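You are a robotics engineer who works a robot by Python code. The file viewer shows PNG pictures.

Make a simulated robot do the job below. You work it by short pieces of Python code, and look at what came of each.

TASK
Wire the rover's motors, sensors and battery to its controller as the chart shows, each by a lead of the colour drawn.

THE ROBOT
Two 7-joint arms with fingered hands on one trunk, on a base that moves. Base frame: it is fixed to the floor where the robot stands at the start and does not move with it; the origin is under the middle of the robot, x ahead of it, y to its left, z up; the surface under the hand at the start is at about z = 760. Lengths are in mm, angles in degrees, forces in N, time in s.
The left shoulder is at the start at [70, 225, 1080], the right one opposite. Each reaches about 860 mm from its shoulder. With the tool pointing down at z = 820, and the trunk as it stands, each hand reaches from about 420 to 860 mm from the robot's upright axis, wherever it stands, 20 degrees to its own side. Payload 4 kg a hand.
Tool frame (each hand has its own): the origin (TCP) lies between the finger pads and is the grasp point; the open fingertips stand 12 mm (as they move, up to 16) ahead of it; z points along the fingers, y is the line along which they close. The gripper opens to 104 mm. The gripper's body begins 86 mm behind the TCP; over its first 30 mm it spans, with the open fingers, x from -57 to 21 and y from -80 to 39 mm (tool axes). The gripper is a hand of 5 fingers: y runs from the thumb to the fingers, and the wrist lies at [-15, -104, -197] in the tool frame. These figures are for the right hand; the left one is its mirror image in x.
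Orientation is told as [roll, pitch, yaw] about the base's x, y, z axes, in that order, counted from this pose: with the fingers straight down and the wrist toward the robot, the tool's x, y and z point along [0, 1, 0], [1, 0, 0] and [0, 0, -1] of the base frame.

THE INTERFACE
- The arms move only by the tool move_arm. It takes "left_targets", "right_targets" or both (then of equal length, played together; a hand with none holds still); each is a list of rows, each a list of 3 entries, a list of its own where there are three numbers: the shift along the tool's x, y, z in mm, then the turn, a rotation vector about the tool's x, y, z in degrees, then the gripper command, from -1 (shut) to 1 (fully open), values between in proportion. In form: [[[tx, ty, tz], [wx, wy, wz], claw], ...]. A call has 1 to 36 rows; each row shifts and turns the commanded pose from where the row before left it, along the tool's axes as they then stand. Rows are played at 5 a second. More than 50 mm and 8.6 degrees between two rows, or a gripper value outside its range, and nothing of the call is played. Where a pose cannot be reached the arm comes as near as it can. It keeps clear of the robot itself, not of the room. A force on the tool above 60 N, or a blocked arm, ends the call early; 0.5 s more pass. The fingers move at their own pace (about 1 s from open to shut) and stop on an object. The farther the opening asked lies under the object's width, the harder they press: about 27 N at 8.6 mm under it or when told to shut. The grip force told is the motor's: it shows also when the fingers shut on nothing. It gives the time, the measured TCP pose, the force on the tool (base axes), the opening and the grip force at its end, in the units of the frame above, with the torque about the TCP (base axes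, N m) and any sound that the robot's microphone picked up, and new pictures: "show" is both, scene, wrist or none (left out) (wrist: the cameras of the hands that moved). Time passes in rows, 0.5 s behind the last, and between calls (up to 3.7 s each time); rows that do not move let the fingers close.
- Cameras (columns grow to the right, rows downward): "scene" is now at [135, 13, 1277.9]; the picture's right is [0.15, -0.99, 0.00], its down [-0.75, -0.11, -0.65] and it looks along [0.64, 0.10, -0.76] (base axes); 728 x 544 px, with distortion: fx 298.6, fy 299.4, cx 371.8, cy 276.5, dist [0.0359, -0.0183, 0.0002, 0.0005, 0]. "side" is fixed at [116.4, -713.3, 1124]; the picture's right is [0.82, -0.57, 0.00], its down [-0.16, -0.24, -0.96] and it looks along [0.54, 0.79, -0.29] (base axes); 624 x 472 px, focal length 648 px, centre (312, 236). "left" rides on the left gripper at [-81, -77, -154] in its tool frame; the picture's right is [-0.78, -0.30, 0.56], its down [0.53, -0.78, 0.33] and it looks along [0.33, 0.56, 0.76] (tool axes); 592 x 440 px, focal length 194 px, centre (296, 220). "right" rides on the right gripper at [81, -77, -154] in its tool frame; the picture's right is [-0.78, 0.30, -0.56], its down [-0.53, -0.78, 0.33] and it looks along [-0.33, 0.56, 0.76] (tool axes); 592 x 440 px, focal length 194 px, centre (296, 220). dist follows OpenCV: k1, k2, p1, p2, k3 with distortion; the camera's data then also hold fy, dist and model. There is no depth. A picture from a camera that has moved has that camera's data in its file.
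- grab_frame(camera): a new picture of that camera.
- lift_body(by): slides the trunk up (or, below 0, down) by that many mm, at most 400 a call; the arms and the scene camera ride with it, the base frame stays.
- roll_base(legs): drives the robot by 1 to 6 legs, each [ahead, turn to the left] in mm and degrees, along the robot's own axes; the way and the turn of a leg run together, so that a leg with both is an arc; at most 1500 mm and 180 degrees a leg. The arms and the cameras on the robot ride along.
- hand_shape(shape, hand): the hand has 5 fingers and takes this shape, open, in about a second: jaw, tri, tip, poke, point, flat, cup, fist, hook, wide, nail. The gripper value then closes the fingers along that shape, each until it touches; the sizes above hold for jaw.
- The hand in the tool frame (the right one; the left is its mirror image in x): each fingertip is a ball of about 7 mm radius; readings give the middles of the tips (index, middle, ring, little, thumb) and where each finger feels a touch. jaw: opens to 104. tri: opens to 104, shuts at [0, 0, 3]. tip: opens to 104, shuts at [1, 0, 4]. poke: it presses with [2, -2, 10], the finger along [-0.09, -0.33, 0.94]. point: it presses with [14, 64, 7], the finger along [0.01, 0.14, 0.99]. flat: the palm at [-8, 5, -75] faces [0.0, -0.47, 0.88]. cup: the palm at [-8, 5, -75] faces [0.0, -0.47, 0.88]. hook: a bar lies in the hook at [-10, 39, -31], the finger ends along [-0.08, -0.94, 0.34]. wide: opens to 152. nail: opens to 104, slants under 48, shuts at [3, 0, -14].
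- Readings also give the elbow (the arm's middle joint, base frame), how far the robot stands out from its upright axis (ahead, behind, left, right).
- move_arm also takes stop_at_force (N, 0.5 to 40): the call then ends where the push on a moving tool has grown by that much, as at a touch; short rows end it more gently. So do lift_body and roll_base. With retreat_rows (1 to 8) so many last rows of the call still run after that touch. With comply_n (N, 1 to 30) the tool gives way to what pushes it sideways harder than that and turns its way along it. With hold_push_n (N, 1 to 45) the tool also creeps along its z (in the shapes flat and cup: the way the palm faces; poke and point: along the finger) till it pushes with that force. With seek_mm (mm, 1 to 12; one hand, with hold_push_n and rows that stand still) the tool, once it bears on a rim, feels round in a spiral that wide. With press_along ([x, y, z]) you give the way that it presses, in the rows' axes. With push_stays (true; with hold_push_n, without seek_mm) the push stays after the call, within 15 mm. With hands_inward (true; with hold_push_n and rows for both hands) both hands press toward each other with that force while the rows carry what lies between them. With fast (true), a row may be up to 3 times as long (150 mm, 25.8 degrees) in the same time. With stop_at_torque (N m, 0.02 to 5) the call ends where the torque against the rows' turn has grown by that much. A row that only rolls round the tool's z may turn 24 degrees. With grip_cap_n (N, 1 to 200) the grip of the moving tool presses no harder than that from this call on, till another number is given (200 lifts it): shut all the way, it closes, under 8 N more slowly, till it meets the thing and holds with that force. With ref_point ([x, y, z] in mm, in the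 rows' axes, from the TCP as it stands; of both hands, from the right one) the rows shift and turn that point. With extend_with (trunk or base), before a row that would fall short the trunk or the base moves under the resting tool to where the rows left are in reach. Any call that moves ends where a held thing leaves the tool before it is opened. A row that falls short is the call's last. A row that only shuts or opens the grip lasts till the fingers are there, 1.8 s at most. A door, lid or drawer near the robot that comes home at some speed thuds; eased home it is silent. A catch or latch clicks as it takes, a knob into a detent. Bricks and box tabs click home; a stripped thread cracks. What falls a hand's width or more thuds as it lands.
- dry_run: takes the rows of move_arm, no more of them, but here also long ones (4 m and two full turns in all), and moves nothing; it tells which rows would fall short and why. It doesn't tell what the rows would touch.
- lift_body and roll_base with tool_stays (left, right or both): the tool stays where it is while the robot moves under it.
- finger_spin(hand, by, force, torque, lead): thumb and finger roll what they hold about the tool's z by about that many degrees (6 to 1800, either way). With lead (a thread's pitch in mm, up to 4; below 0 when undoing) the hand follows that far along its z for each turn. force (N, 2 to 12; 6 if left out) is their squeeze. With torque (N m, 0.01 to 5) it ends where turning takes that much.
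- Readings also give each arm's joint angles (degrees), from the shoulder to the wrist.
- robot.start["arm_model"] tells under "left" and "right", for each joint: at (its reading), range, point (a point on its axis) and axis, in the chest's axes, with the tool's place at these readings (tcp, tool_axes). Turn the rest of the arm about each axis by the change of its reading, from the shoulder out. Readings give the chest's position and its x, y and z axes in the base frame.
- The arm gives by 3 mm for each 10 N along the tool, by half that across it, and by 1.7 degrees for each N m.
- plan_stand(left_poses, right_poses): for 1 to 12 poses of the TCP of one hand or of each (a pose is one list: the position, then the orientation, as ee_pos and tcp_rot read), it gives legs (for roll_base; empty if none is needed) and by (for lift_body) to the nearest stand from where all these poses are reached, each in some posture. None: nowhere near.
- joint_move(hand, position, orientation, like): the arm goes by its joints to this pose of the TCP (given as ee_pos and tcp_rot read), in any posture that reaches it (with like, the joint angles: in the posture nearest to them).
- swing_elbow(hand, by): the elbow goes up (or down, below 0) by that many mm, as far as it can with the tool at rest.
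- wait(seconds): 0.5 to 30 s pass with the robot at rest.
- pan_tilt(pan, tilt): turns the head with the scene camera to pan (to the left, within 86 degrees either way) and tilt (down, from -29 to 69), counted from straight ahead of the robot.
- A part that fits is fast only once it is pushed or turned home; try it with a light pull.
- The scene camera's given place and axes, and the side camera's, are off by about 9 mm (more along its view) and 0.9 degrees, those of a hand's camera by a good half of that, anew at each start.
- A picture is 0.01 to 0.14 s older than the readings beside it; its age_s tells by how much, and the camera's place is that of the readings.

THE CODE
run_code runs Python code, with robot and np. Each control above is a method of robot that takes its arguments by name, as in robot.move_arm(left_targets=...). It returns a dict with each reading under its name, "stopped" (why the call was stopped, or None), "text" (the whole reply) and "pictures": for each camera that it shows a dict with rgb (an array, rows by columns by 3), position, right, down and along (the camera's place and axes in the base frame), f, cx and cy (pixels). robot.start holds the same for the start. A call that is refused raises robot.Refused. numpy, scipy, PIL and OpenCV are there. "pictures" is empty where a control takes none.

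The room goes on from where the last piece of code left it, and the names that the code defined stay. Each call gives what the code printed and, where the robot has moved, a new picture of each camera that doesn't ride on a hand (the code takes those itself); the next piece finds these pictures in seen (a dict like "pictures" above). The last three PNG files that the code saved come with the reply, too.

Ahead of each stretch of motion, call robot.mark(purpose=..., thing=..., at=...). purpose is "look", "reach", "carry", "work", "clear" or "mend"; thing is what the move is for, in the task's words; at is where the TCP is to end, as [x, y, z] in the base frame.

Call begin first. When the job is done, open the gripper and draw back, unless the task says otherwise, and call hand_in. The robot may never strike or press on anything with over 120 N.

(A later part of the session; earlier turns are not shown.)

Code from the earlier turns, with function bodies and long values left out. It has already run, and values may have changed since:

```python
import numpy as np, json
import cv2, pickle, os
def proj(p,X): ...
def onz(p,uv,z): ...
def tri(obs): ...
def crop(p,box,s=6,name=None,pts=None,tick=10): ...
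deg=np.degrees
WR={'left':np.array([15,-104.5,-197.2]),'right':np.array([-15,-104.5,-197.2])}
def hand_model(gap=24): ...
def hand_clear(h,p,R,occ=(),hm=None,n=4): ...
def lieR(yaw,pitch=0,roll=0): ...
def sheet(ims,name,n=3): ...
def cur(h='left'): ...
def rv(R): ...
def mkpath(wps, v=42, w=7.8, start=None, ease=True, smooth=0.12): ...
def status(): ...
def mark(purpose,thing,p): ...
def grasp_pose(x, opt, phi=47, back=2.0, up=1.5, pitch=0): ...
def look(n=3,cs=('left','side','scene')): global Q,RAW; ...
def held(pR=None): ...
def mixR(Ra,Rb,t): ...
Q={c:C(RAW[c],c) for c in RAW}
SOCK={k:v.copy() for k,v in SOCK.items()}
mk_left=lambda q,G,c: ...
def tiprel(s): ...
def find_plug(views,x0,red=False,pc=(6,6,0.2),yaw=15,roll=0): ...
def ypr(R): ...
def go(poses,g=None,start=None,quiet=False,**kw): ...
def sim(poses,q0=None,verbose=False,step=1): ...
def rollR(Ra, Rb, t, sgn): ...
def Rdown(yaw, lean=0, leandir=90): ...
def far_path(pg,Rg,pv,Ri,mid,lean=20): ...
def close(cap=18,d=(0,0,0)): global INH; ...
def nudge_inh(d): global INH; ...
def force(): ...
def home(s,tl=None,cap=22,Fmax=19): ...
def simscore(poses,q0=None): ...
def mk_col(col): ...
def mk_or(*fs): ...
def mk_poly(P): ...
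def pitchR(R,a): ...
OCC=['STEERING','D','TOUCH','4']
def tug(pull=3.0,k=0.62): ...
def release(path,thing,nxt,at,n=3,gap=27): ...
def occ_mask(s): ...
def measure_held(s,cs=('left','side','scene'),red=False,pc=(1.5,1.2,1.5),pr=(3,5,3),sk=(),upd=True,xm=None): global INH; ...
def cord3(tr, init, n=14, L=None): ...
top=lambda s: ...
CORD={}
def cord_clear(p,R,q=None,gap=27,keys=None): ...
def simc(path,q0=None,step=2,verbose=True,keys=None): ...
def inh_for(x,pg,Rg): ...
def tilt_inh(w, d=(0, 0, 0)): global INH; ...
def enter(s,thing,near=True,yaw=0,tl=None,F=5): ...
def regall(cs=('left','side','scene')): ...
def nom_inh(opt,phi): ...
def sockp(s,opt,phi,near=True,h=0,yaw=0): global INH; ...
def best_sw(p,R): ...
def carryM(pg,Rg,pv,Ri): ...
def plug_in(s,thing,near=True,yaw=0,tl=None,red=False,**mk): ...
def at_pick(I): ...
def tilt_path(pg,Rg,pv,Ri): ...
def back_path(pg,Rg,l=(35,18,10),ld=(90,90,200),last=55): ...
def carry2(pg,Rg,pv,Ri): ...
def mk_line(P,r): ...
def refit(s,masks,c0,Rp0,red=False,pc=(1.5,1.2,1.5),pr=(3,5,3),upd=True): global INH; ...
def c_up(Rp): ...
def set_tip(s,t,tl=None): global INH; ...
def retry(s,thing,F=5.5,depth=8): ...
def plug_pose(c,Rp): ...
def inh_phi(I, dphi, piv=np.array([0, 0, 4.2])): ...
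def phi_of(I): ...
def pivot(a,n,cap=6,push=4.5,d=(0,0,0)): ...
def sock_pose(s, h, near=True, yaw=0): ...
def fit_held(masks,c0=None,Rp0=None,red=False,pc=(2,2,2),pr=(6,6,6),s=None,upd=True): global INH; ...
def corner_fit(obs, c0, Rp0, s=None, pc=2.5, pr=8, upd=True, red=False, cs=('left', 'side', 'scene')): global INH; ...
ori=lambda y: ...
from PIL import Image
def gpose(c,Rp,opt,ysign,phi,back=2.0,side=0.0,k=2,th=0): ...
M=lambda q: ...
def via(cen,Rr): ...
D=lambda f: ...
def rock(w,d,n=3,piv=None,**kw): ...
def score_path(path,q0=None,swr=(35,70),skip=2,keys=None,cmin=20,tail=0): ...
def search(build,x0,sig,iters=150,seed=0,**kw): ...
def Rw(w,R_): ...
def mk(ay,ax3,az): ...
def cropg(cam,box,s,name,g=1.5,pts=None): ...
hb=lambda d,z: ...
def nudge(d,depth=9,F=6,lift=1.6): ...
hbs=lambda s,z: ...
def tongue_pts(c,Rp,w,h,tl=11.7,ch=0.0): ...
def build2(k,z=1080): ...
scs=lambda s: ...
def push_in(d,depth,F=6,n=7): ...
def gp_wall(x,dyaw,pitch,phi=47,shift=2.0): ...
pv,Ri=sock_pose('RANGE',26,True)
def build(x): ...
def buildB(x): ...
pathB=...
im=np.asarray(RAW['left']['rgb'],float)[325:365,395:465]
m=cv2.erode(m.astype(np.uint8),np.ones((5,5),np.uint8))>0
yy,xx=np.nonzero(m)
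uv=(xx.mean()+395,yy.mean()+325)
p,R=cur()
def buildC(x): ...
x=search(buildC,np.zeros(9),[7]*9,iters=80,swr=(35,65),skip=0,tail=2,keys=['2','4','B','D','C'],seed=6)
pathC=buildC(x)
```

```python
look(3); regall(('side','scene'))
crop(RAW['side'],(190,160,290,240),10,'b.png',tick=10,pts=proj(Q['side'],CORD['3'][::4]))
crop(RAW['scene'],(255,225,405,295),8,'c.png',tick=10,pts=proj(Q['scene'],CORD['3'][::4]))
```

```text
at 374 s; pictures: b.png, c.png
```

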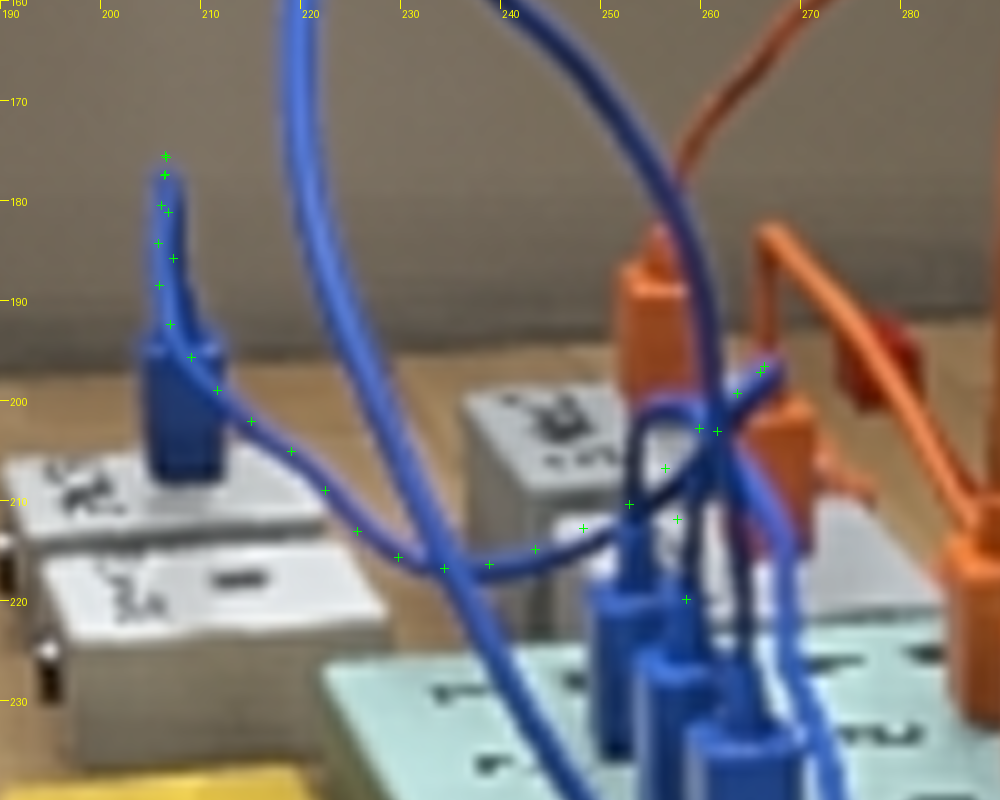

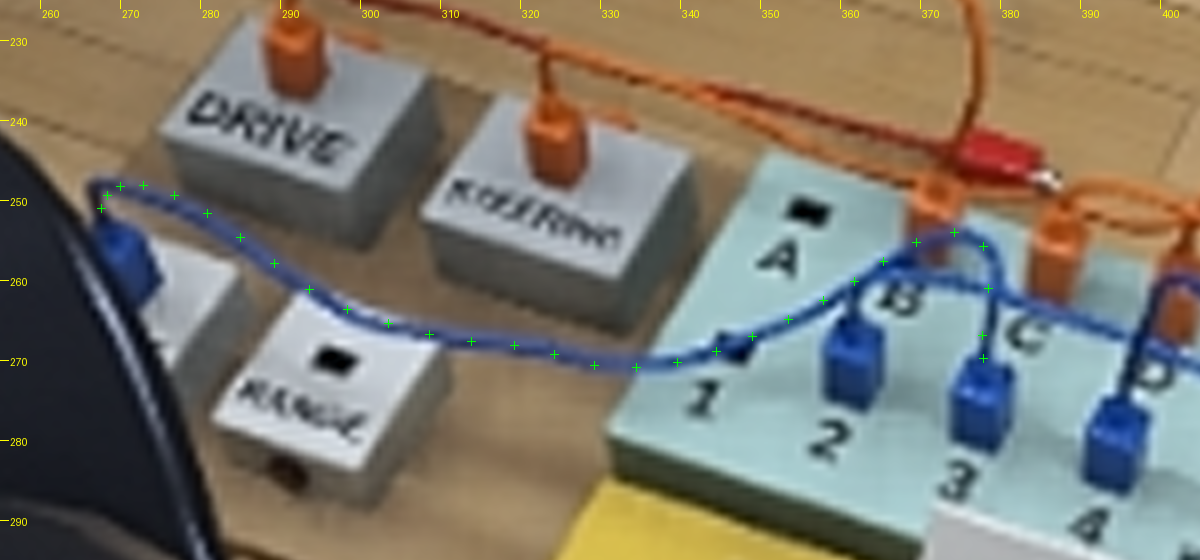

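```python
xx_=x.reshape(-1,3)
pathC=mkpath([((440,718,1118),Rw(xx_[0],R)),((452,625,1078),Rw(xx_[1],Rdown(20,30,262))),((488,545,975),Rw(xx_[2],Rdown(8,34,270))),(pv+[20,2,55],Ri),(pv+[19,0,10],Ri),(pv,Ri)],v=26,w=7)
qs=simc(pathC,verbose=False,keys=['B','D'])
go(pathC)
look(5); measure_held('RANGE',cs=('left','side'))
Image.fromarray(np.clip(RAW['left']['rgb'],0,255).astype(np.uint8)).resize((1184,880),Image.BICUBIC).save('c.png')
```

```text
n=19 room 72@18 body 100 joint 4(j6)@7 hand (34.6, 'tips', 'RANGE_m')@18 max dq 8 end sw 55 [-45.  37.  13. 127. -25. -78.  35.]
cords (39, 'D', 'fingers') @ 16
t 377.8 stop: None | p [488.09 510.53 844.4 ] F [ 0.22 -0.03  0.8 ] Tq [0.01 0.03 0.02] gap 11.4 gf 8.5 
  q [-44.5, 37.4, 12.9, 126.6, -25.1, -77.5, 34.6] sw 55 arm clear 72 chest z 1237.7 tips [-0.4, 11.1, 4.6] [-2.4, -13.8, 3.8]
   left_touch : [[-1.2, 6.7, 4.0], None, None, None, [-1.8, -8.6, 3.1]]
   left joints allow a turn about the tool's z of : [150.0, -220.0]
  err [-0.52  0.28 -0.61] [ 0.18  0.2  -0.17]
no sockets
reg [-0.04 -0.43  0.22] [-0.01 -0.   -0.02] {'A': (0.0, 0.0), '1': (-0.1, 0.0), 'BATTERY': (0.0, -0.1)}
shift [ 0.32 -2.59 -0.21] turn [-1.33 -2.83  5.14] tip-sock [ 0.98 -2.75 13.73] in hand [-3.44 -4.05  3.65]
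at 378 s; pictures: scene, side, a.png, c.png
```

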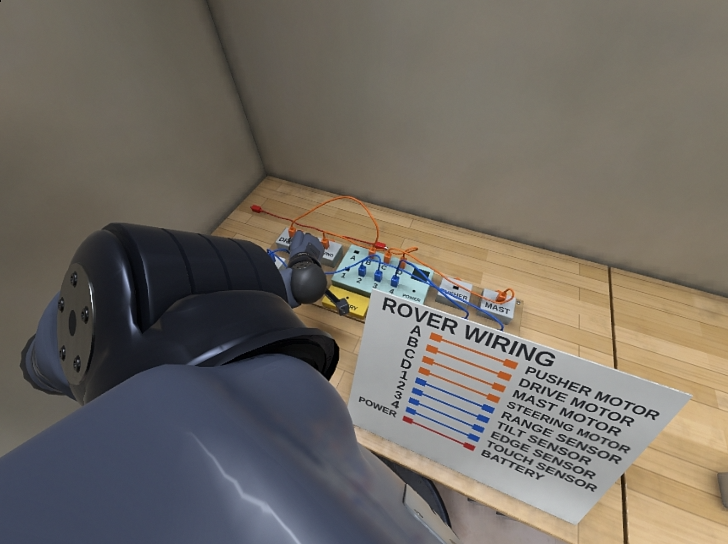

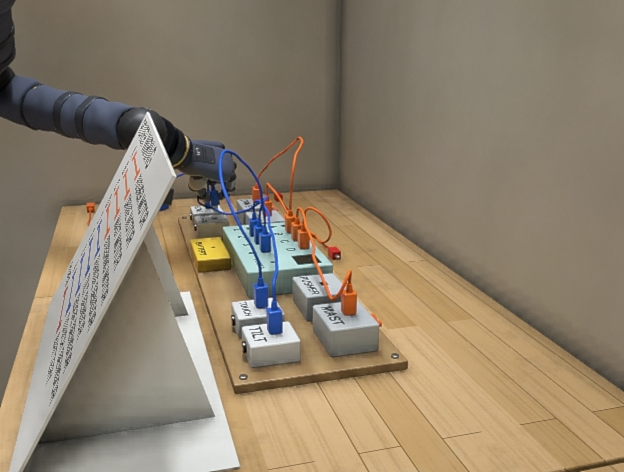

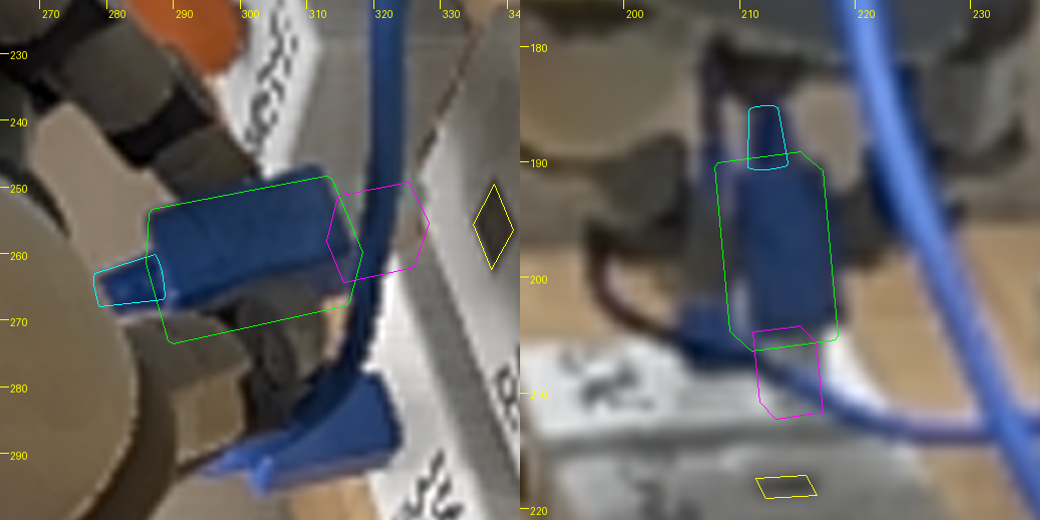

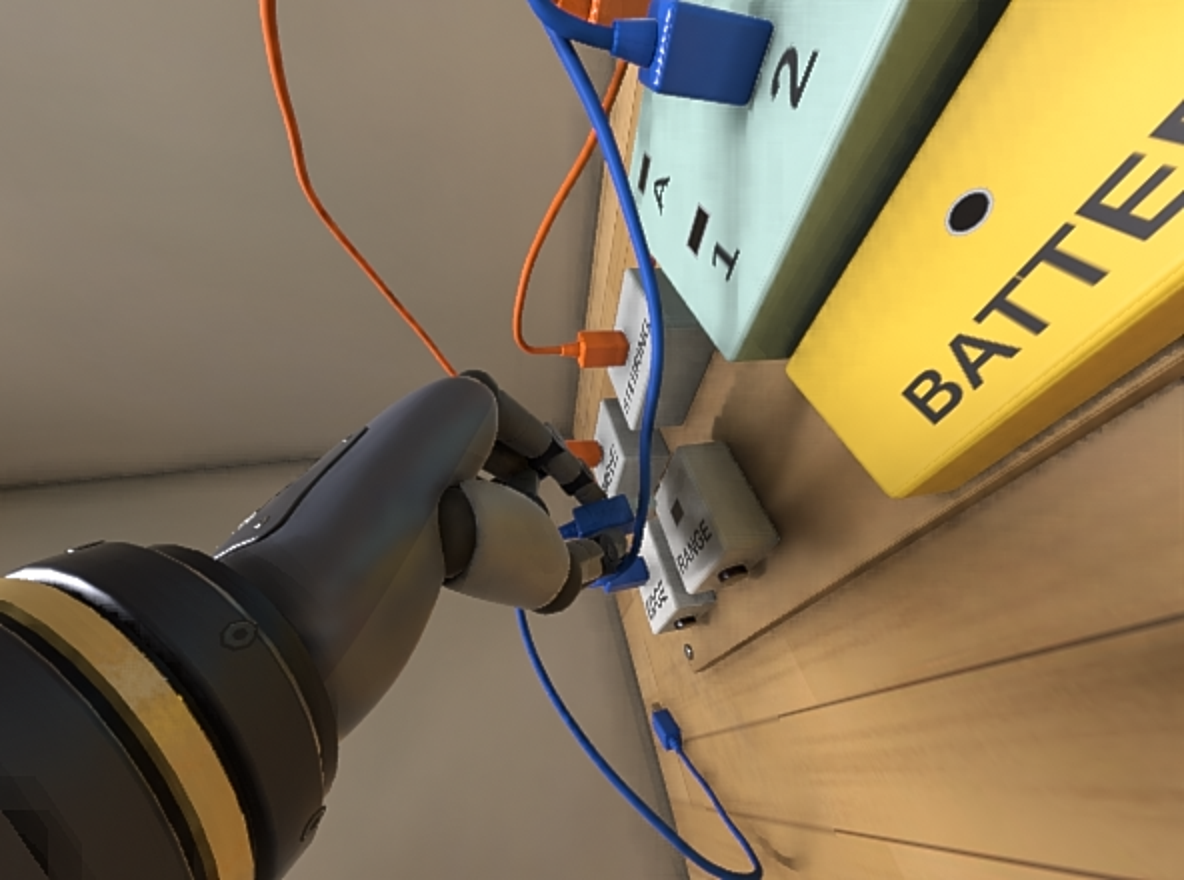

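```python
cropg('left',(272,238,346,280),16,'a.png',1.9,proj(Q['left'],scs('RANGE')))
cropg('side',(200,180,228,224),22,'b.png',1.6,proj(Q['side'],scs('RANGE')))
```

```text
at 378 s; pictures: a.png, b.png
```

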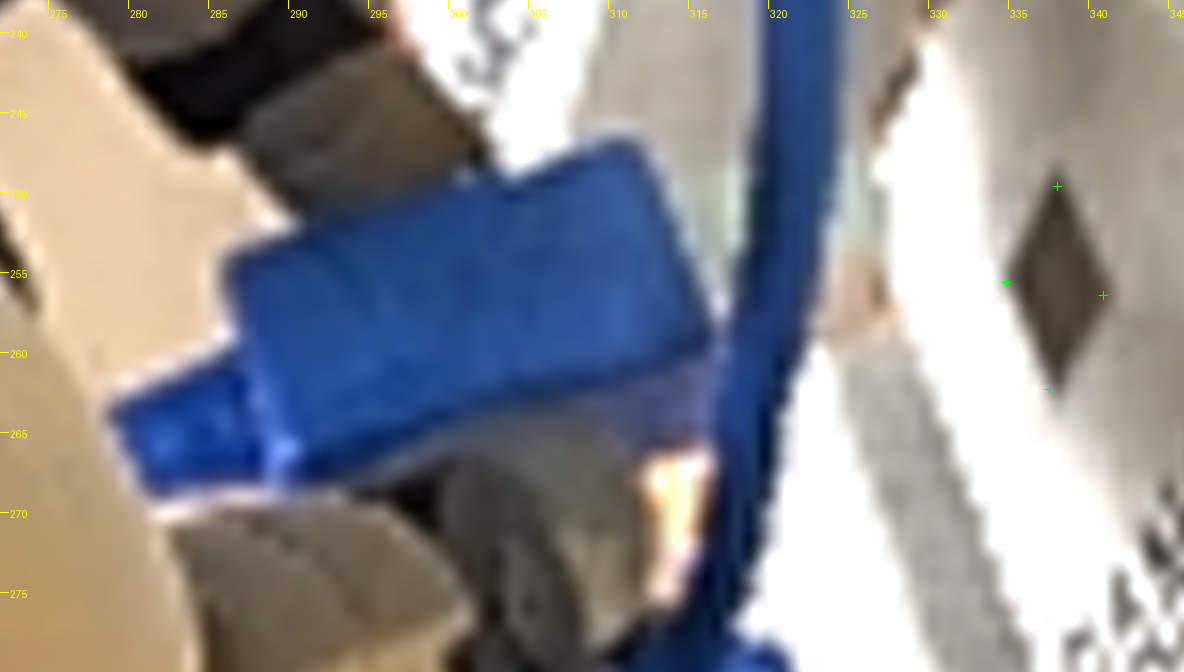

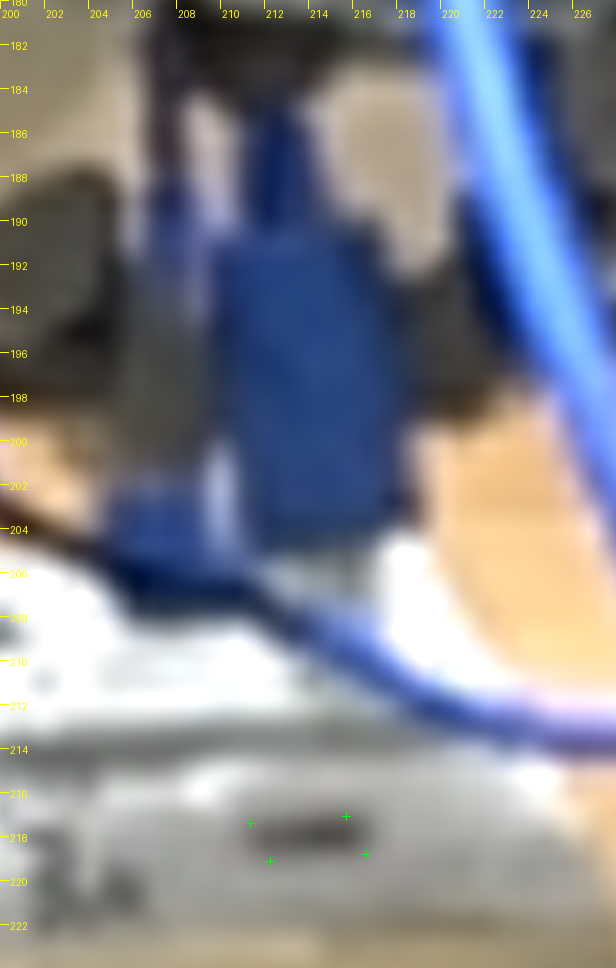

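```python
obs=[('left','top',(285.6,254),0.5),('left','top',(290,267),0.6),('left','bot',(311.7,246),0.5),('left','bot',(317,259.3),0.5),('left','rt',(279.8,266.3),0.7),('left','tip',(328.2,256.5),1.0),
     ('side','top',(217.2,190.4),0.5),('side','top',(209.7,191),0.7),('side','bot',(218.8,204),0.5),('side','bot',(210.7,205.3),0.6),('side','rb',(212.7,190),0.5),('side','rt',(212.3,185.3),0.6)]
c0_,Rp0_=held(); c,Rp=corner_fit(obs,c0_,Rp0_,'RANGE',pc=2,pr=5,cs=('left','side'))
ps,Rs=sock_pose('RANGE',0,True); print(ps,deg(rv(Rs@cur()[1].T)),hand_clear('left',ps,Rs,OCC,hand_model(12),3))
```

```text
cost 13.5 axis [ 0.09 -0.05 -0.99] wide [ 0.   -1.    0.05] in hand [-2.55 -2.83  3.95] phi -49.4 ('tip', array([ 3.43, -2.88, 14.39]))
  touches in plug axes [array([-0.8,  9.6, -0.3]), array([-1.2, -5.7, -0.2])]
[487.5  511.8  818.34] [ 3.07  5.44 -0.21] [(9.5, 'tips', 'RANGE_m'), (16.0, 'fingers', 'RANGE_m'), (35.9, 'fingers', 'STEERING_m')]
at 378 s; pictures: a.png
```

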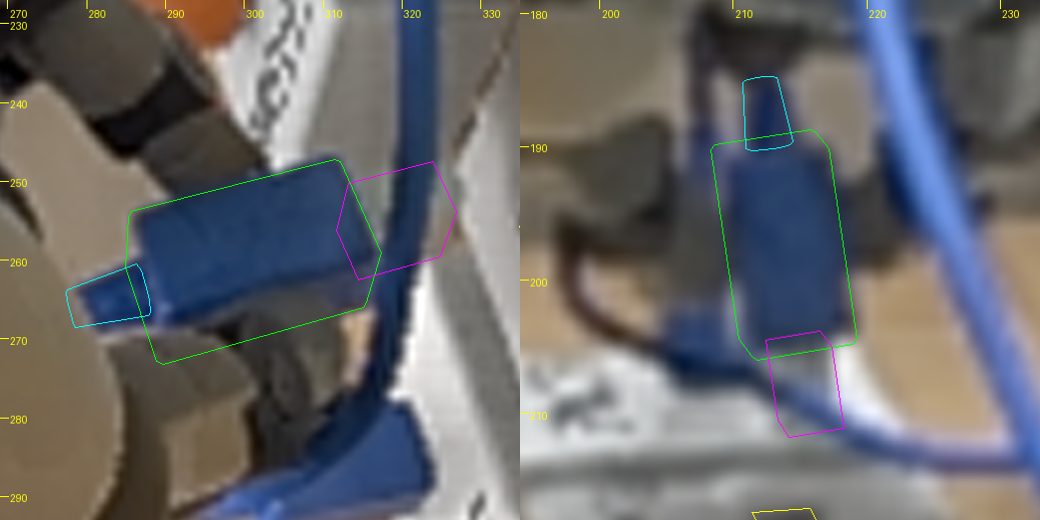

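```python
mark('work','blue lead plug for RANGE',ps)
go(mkpath([sock_pose('RANGE',14.5,True)],v=5,w=2.5,ease=False))
look(8,('left','side')); regall(('left','side')); print(tiprel('RANGE'))
cropg('left',(272,238,346,280),16,'a.png',1.9,proj(Q['left'],scs('RANGE')))
cropg('side',(200,184,228,226),22,'b.png',1.6,proj(Q['side'],scs('RANGE')))
```

```text
t 378.8 stop: None | p [488.54 511.73 833.4 ] F [-0.22  0.66 -0.2 ] Tq [-0.02  0.02  0.  ] gap 11.4 gf 8.7 
  q [-41.1, 38.9, 10.5, 124.1, -22.4, -80.8, 30.2] sw 55 arm clear 69 chest z 1237.7 tips [-0.4, 11.1, 4.6] [-2.4, -13.8, 3.8]
   left_touch : [[-1.0, 6.7, 4.8], None, None, None, [-2.1, -9.6, 2.4]]
   left joints allow a turn about the tool's z of : [130.0, -200.0]
  err [ 1.03 -0.07  0.56] [-0.25 -0.2  -0.01]
no sockets
[ 1.14 -0.2   3.54]
at 379 s; pictures: scene, side, a.png, b.png
```

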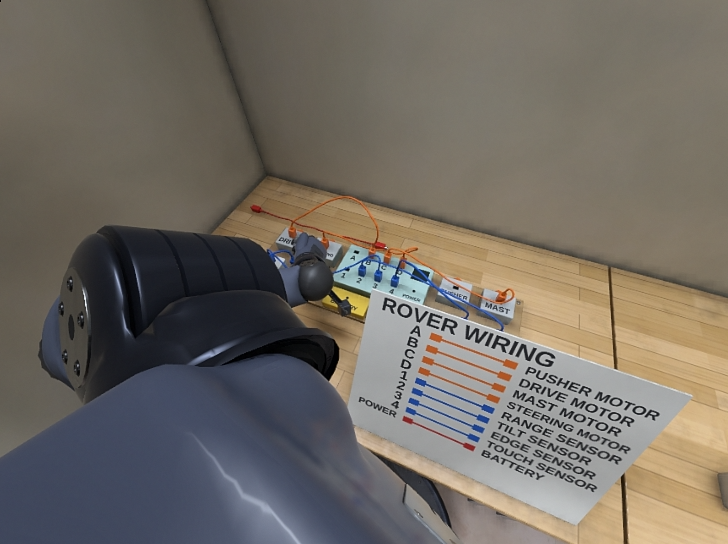

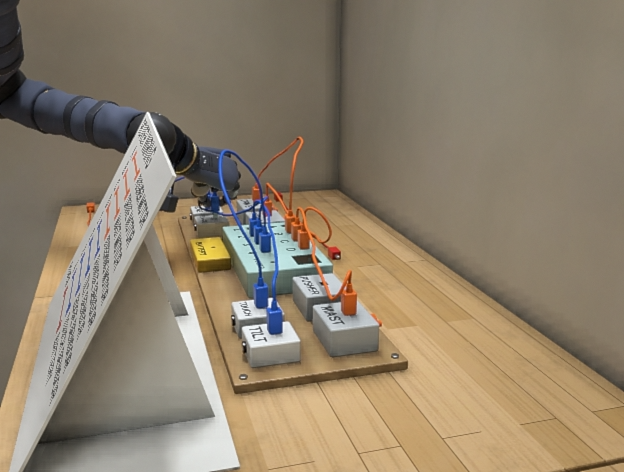

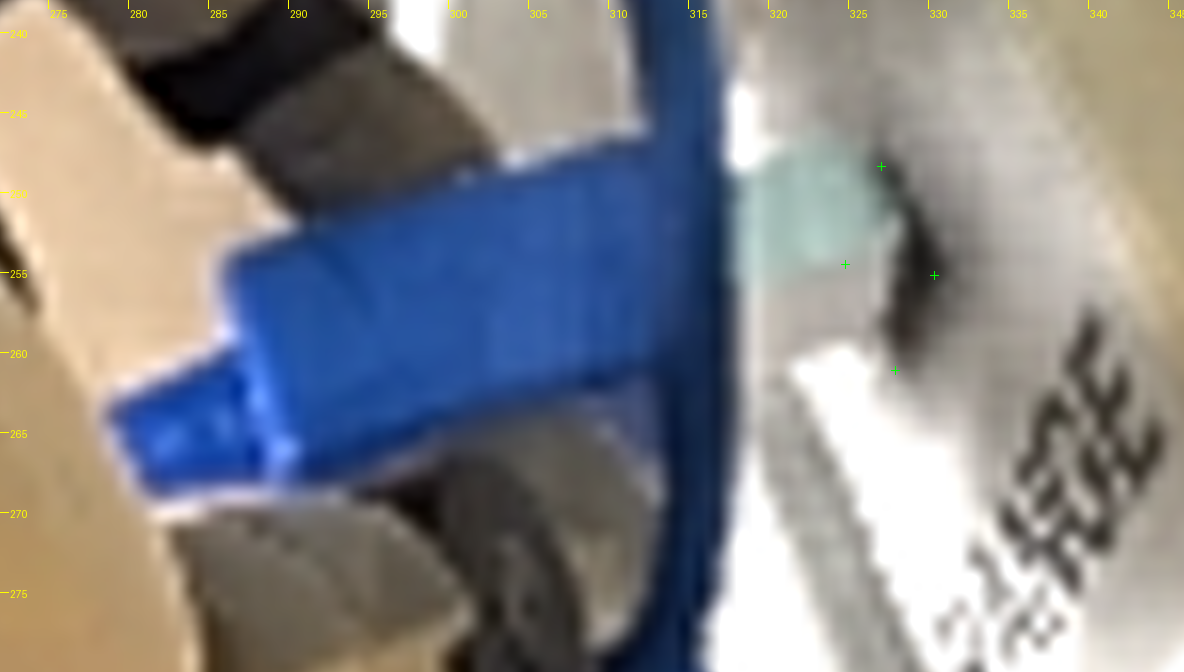

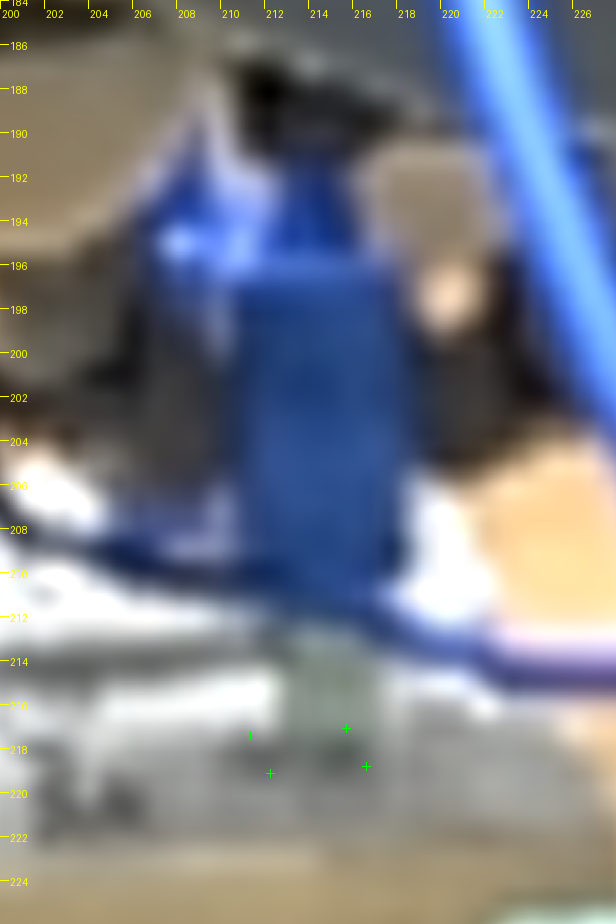

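```python
obs=[('left','top',(285.6,254),0.5),('left','top',(290,267),0.6),('left','bot',(311.7,246),0.6),('left','rt',(279.8,266.3),0.7),('left','tip',(324.6,246.2),0.5),('left','tip',(328.2,252.8),0.6),('left','tip',(326.2,259),0.6),
     ('side','top',(218.3,196),0.5),('side','top',(210.8,196.7),0.7),('side','bot',(218.6,210),0.5),('side','rb',(214.1,195.6),0.5),('side','tip',(212.8,217.8),0.5),('side','tip',(217.2,217.5),0.5)]
c0_,Rp0_=held(); c,Rp=corner_fit(obs,c0_,Rp0_,'RANGE',pc=2,pr=3,cs=('left','side'))
for d in np.eye(3): print(d,proj(Q['left'],SOCK['RANGE']+d)-proj(Q['left'],SOCK['RANGE']),proj(Q['side'],SOCK['RANGE']+d)-proj(Q['side'],SOCK['RANGE']))
print(tri([(Q['left'],(315,250)),(Q['side'],(214,211.3))]))
```

```text
cost 7.3 axis [ 0.01 -0.05 -1.  ] wide [-0.   -1.    0.05] in hand [-3.96 -2.2   3.77] phi -51.9 ('tip', array([ 1.78, -2.38,  2.61]))
  touches in plug axes [array([-1.4,  9.1, -2.1]), array([-2.5, -7.3, -0.5])]
[1. 0. 0.] [-0.4  -0.84] [ 0.54 -0.04]
[0. 1. 0.] [-0.2  0.5] [-0.08 -0.14]
[0. 0. 1.] [-0.9   0.24] [-0.02 -0.52]
(array([482.45, 492.54, 818.27]), [array([-0.34,  0.05]), array([-0.03,  0.17])])
at 379 s; pictures: a.png
```

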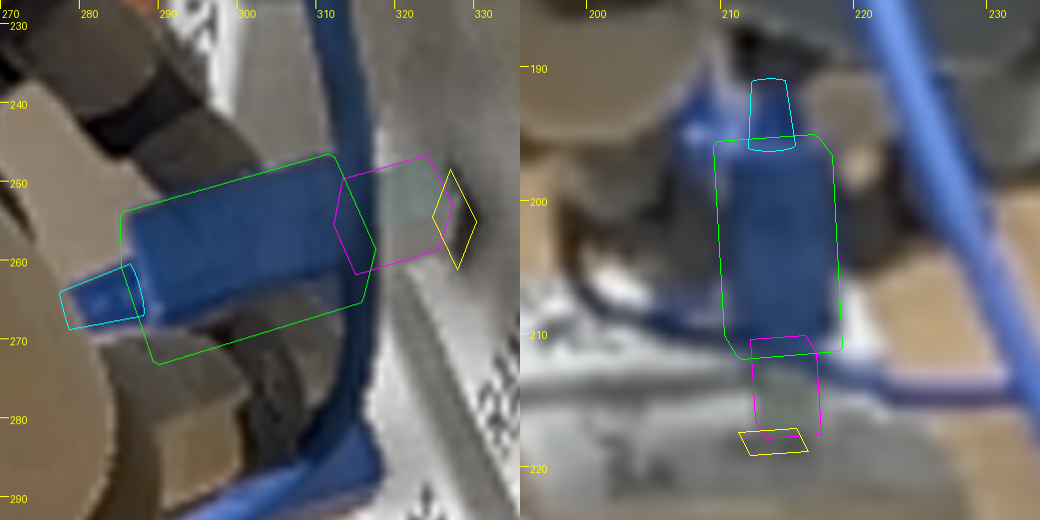

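```python
p,R=cur(); R2=Rw((2,0,0),R); d=np.array([-1.5,1.8,0])
go([(p+d*0.6,mixR(R,R2,0.6)),(p+d,R2)]+[(p+d+[0,0,-12*(i+1)/7],R2) for i in range(7)],stop_at_force=6); print(tiprel('RANGE'))
look(6,('left','side')); regall(('left',))
cropg('left',(272,238,346,280),16,'a.png',1.9,proj(Q['left'],scs('RANGE')))
```

```text
t 381.3 stop: stopped in row 9 (left hand): the force on the tool changed by as much as was asked; the commanded pose now lies on the row's line, as far along as the tool got | p [488.35 512.3  824.2 ] F [ 1.11 -0.47  0.  ] Tq [-0.02 -0.04  0.01] gap 8.9 gf 20.0 
  q [-40.1, 38.9, 7.7, 122.2, -25.6, -81.4, 31.2] sw 55 arm clear 66 chest z 1237.7 tips [-0.4, 11.1, 4.6] [-0.6, -13.9, 3.5]
   left_touch : [[-0.5, 7.7, 4.7], None, None, None, [-1.0, -7.6, 3.2]]
   left joints allow a turn about the tool's z of : [120.0, -200.0]
   stopped in row 9 (left hand) : the force on the tool changed by as much as was asked; the commanded pose now lies on the row's line, as far along as the tool got
  err [ 1.31 -1.23  2.8 ] [ 0.2  -0.14  0.06]
[ 1.67 -0.64 -6.6 ]
at 381 s; pictures: scene, side, a.png
```

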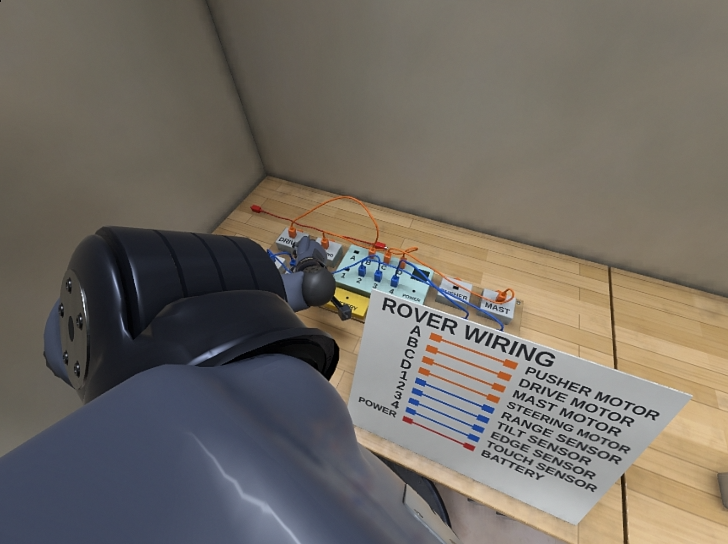

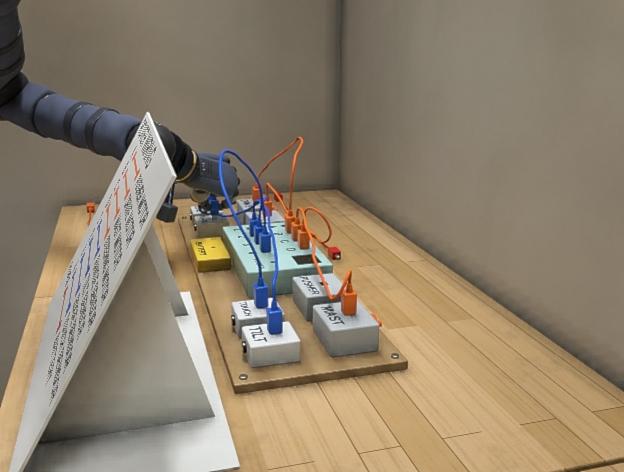

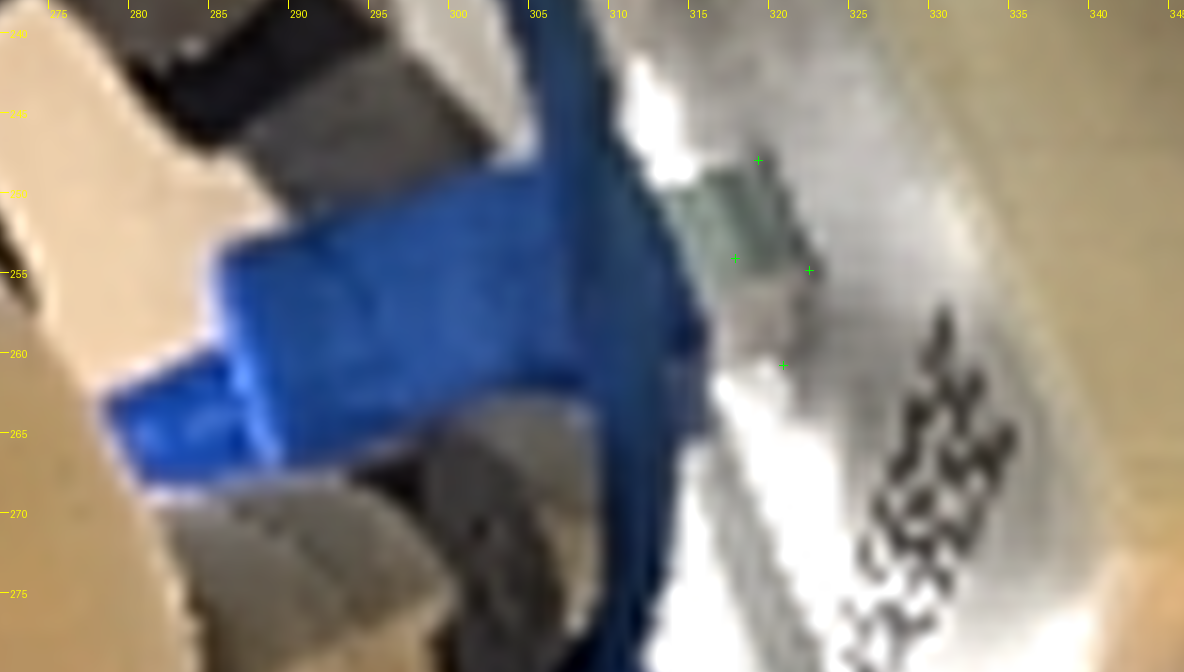

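```python
set_tip('RANGE',np.array([0.5,0,-6.0]))
h=home('RANGE'); print('heard',h)
if h: ok=tug(); print('held',ok)
status(); look(6); regall(('left',))
cropg('left',(272,238,346,280),12,'a.png',1.9,np.r_[proj(Q['left'],hbs('RANGE',0)),proj(Q['left'],hbs('RANGE',27.5))])
Image.fromarray(np.clip(RAW['left']['rgb'],0,255).astype(np.uint8)).resize((1184,880),Image.BICUBIC).save('c.png')
```

```text
tip [ 0.56 -0.02 -7.22] F [ 0.29 -1.17 11.2 ] grip 22.0 None None
  tip [ 2.35 -0.83 -9.52] F [-0.44 -1.2  17.3 ] grip 22.1 None None
  tip [ -1.67  -3.14 -15.33] F [ 2.5  -2.43 15.4 ] grip 22.4 snap None
heard snap
tug: rose 2.7 F [ 2.67 -3.82 -4.03]
held True
t 385.7 stop: None | p [485.94 513.19 817.6 ] F [ 3.48 -3.79 -3.4 ] Tq [ 0.01 -0.03 -0.06] gap 7.1 gf 21.7 
  q [-40.4, 38.2, 7.5, 121.6, -26.1, -80.4, 31.4] sw 55 arm clear 67 chest z 1237.3 tips [-0.6, 11.9, 4.8] [-0.6, -12.0, 3.2]
   left_mean force : [1.32, -4.47, -4.03]
   left_touch : [[-0.6, 8.0, 5.2], None, None, None, [-1.4, -8.5, 3.3]]
   right_mean force : [-0.18, 0.01, -0.12]
   left joints allow a turn about the tool's z of : [120.0, -200.0]
at 386 s; pictures: scene, side, a.png, c.png
```

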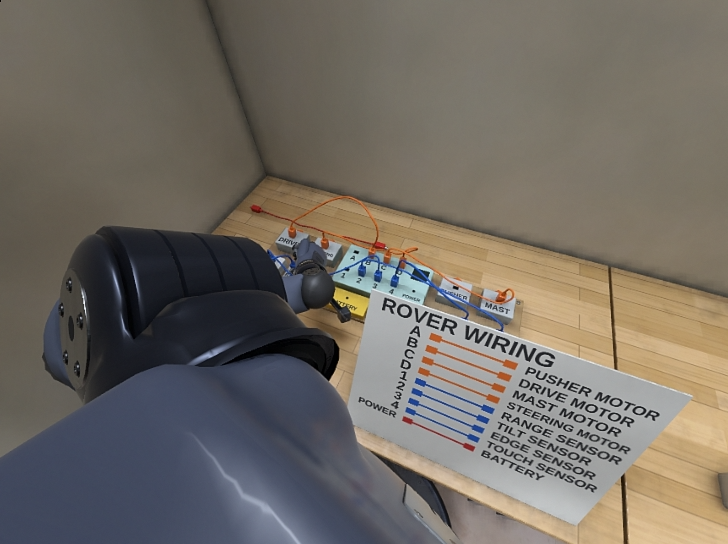

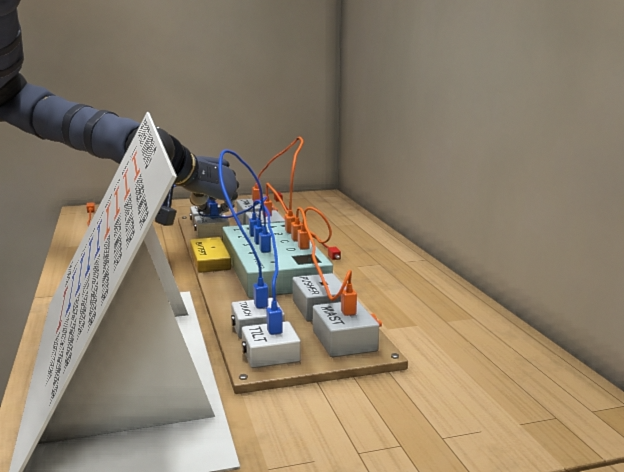

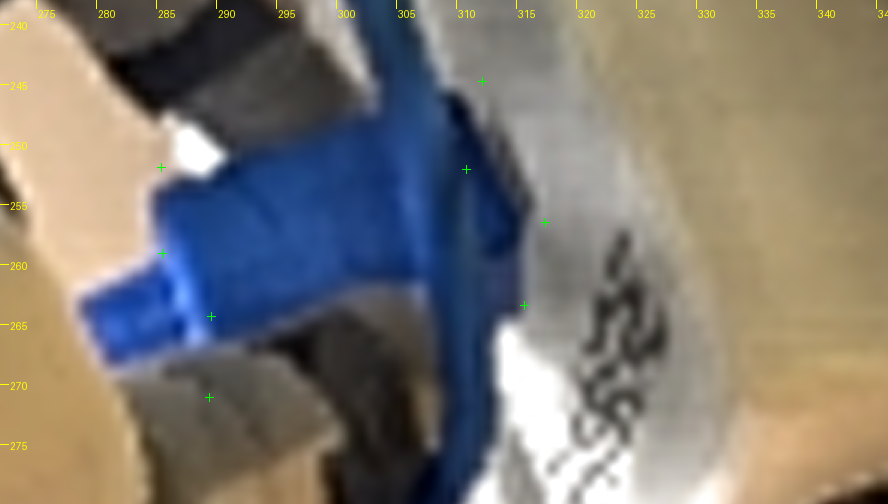

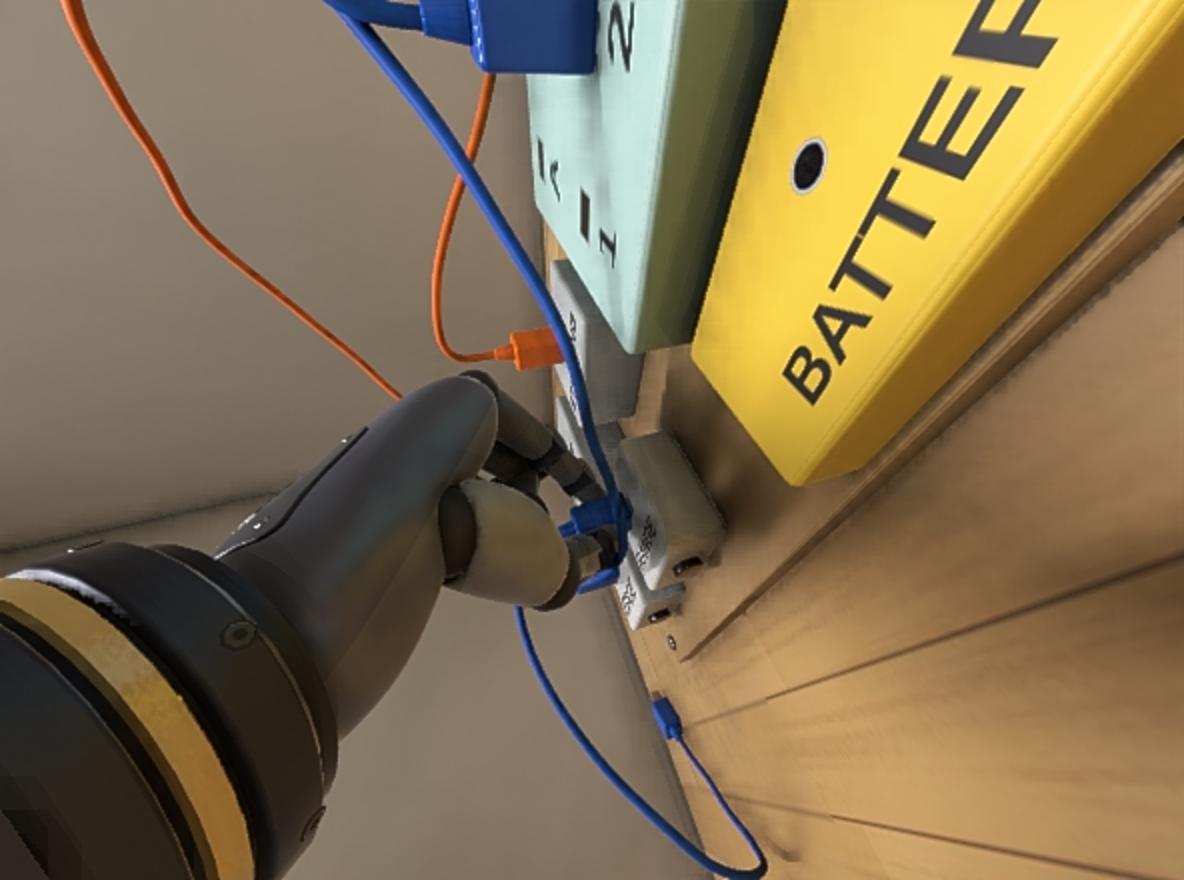

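```python
OCC.append('RANGE')
cropg('left',(318,340,358,385),20,'a.png',1.8)
for uv,z in (((333,359.5),767),((339,369),767),((348,383),762),((360,402),762),((372,420),762),((381,434),762),((328,349),767)): print(uv,onz(Q['left'],uv,z).round())
```

```text
(333, 359.5) [403. 764. 767.]
(339, 369) [388. 745. 767.]
(348, 383) [368. 742. 762.]
(360, 402) [346. 714. 762.]
(372, 420) [330. 690. 762.]
(381, 434) [320. 676. 762.]
(328, 349) [420. 774. 767.]
at 386 s; pictures: a.png
```

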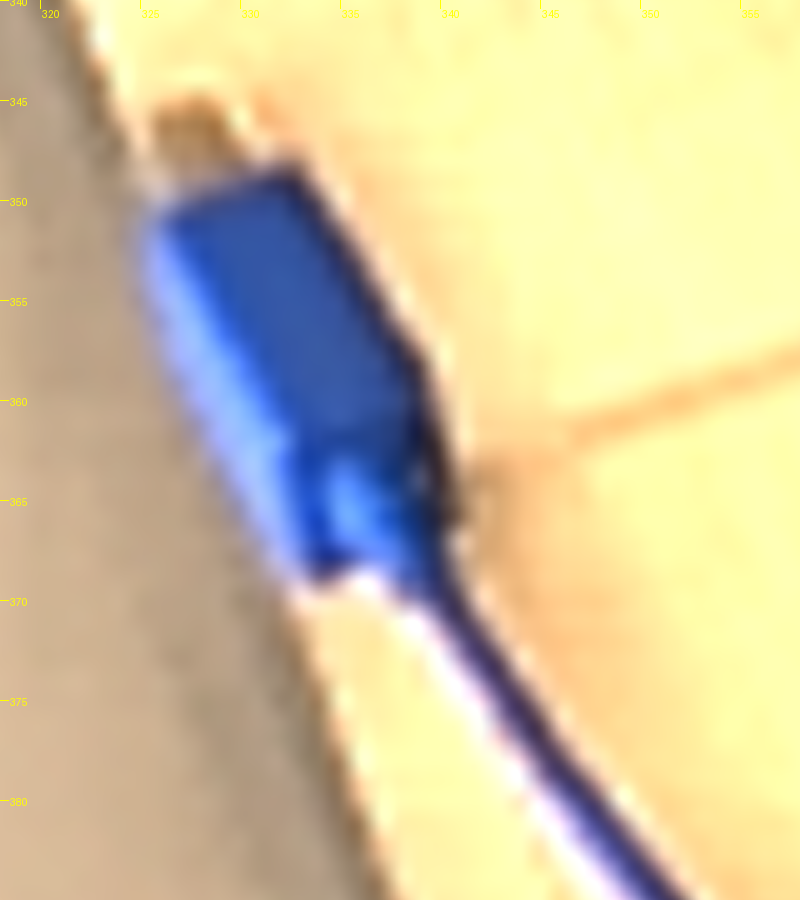

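```python
look(16,('left',)); regall(('left',))
x=find_plug([(Q['left'],mk_left)],np.array([403,764,767,40.])); print(x)
obs=[('left','bot',(326.2,350.8),0.6),('left','bot',(332.9,347.7),0.5),('left','top',(339.3,358.5),0.6),('left','top',(332,362),0.7),('left','top',(333,369.5),0.6),('left','top',(340.8,366.3),0.7),('left','rt',(339.5,368.5),0.8)]
c,Rp=corner_fit(obs,x[:3],lieR(x[3]),None,pc=6,pr=6,upd=False,cs=('left',)); print(c,ypr(Rp))
ims=[]
for w,h in ((7.5,11.5),(11.5,7.5)):
    d=dict(RAW['left']); d['rgb']=np.clip(np.asarray(d['rgb'],float)*1.35,0,255); pts=proj(Q['left'],tongue_pts(c,Rp,w,h)); print(pts.round(1)); ims.append(crop(d,(319,339,339,359),34,None,pts=pts,tick=2))
sheet(ims,'b.png')
for opt in (1,2):
    pg,Rg=grasp_pose(x,opt,47,2,2,0); print(opt,best_sw(pg,Rg),(pg+Rg@WR['left']).round(),hand_clear('left',pg,Rg,OCC,hand_model(24),2))
```

```text
[404.2  762.06 767.17  38.09]
cost 3.8 axis [ 0.7   0.72 -0.02] wide [0.01 0.01 1.  ] in hand [110.77 -96.43 222.45] phi 38.4 
  touches in plug axes [array([-114.1, -235.4,   45.4]), array([-126.4, -224.2,   46. ])]
[404.43 761.75 766.4 ] [45.77  1.02  0.02]
[[325.2 350.9]
 [324.4 347.3]
 [330.  345.1]
 [330.7 348.7]]
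[[326.3 351.4]
 [325.2 345.9]
 [328.8 344.5]
 [329.9 350. ]]
1 (30, 70) [239. 765. 926.] [(10.0, 'fingers', 'table'), (20.5, 'wrist', 'lwall')]
2 (30, 60) [351. 587. 906.] [(7.9, 'curled', 'table'), (11.4, 'fingers', 'table')]
at 386 s; pictures: a.png, b.png
```

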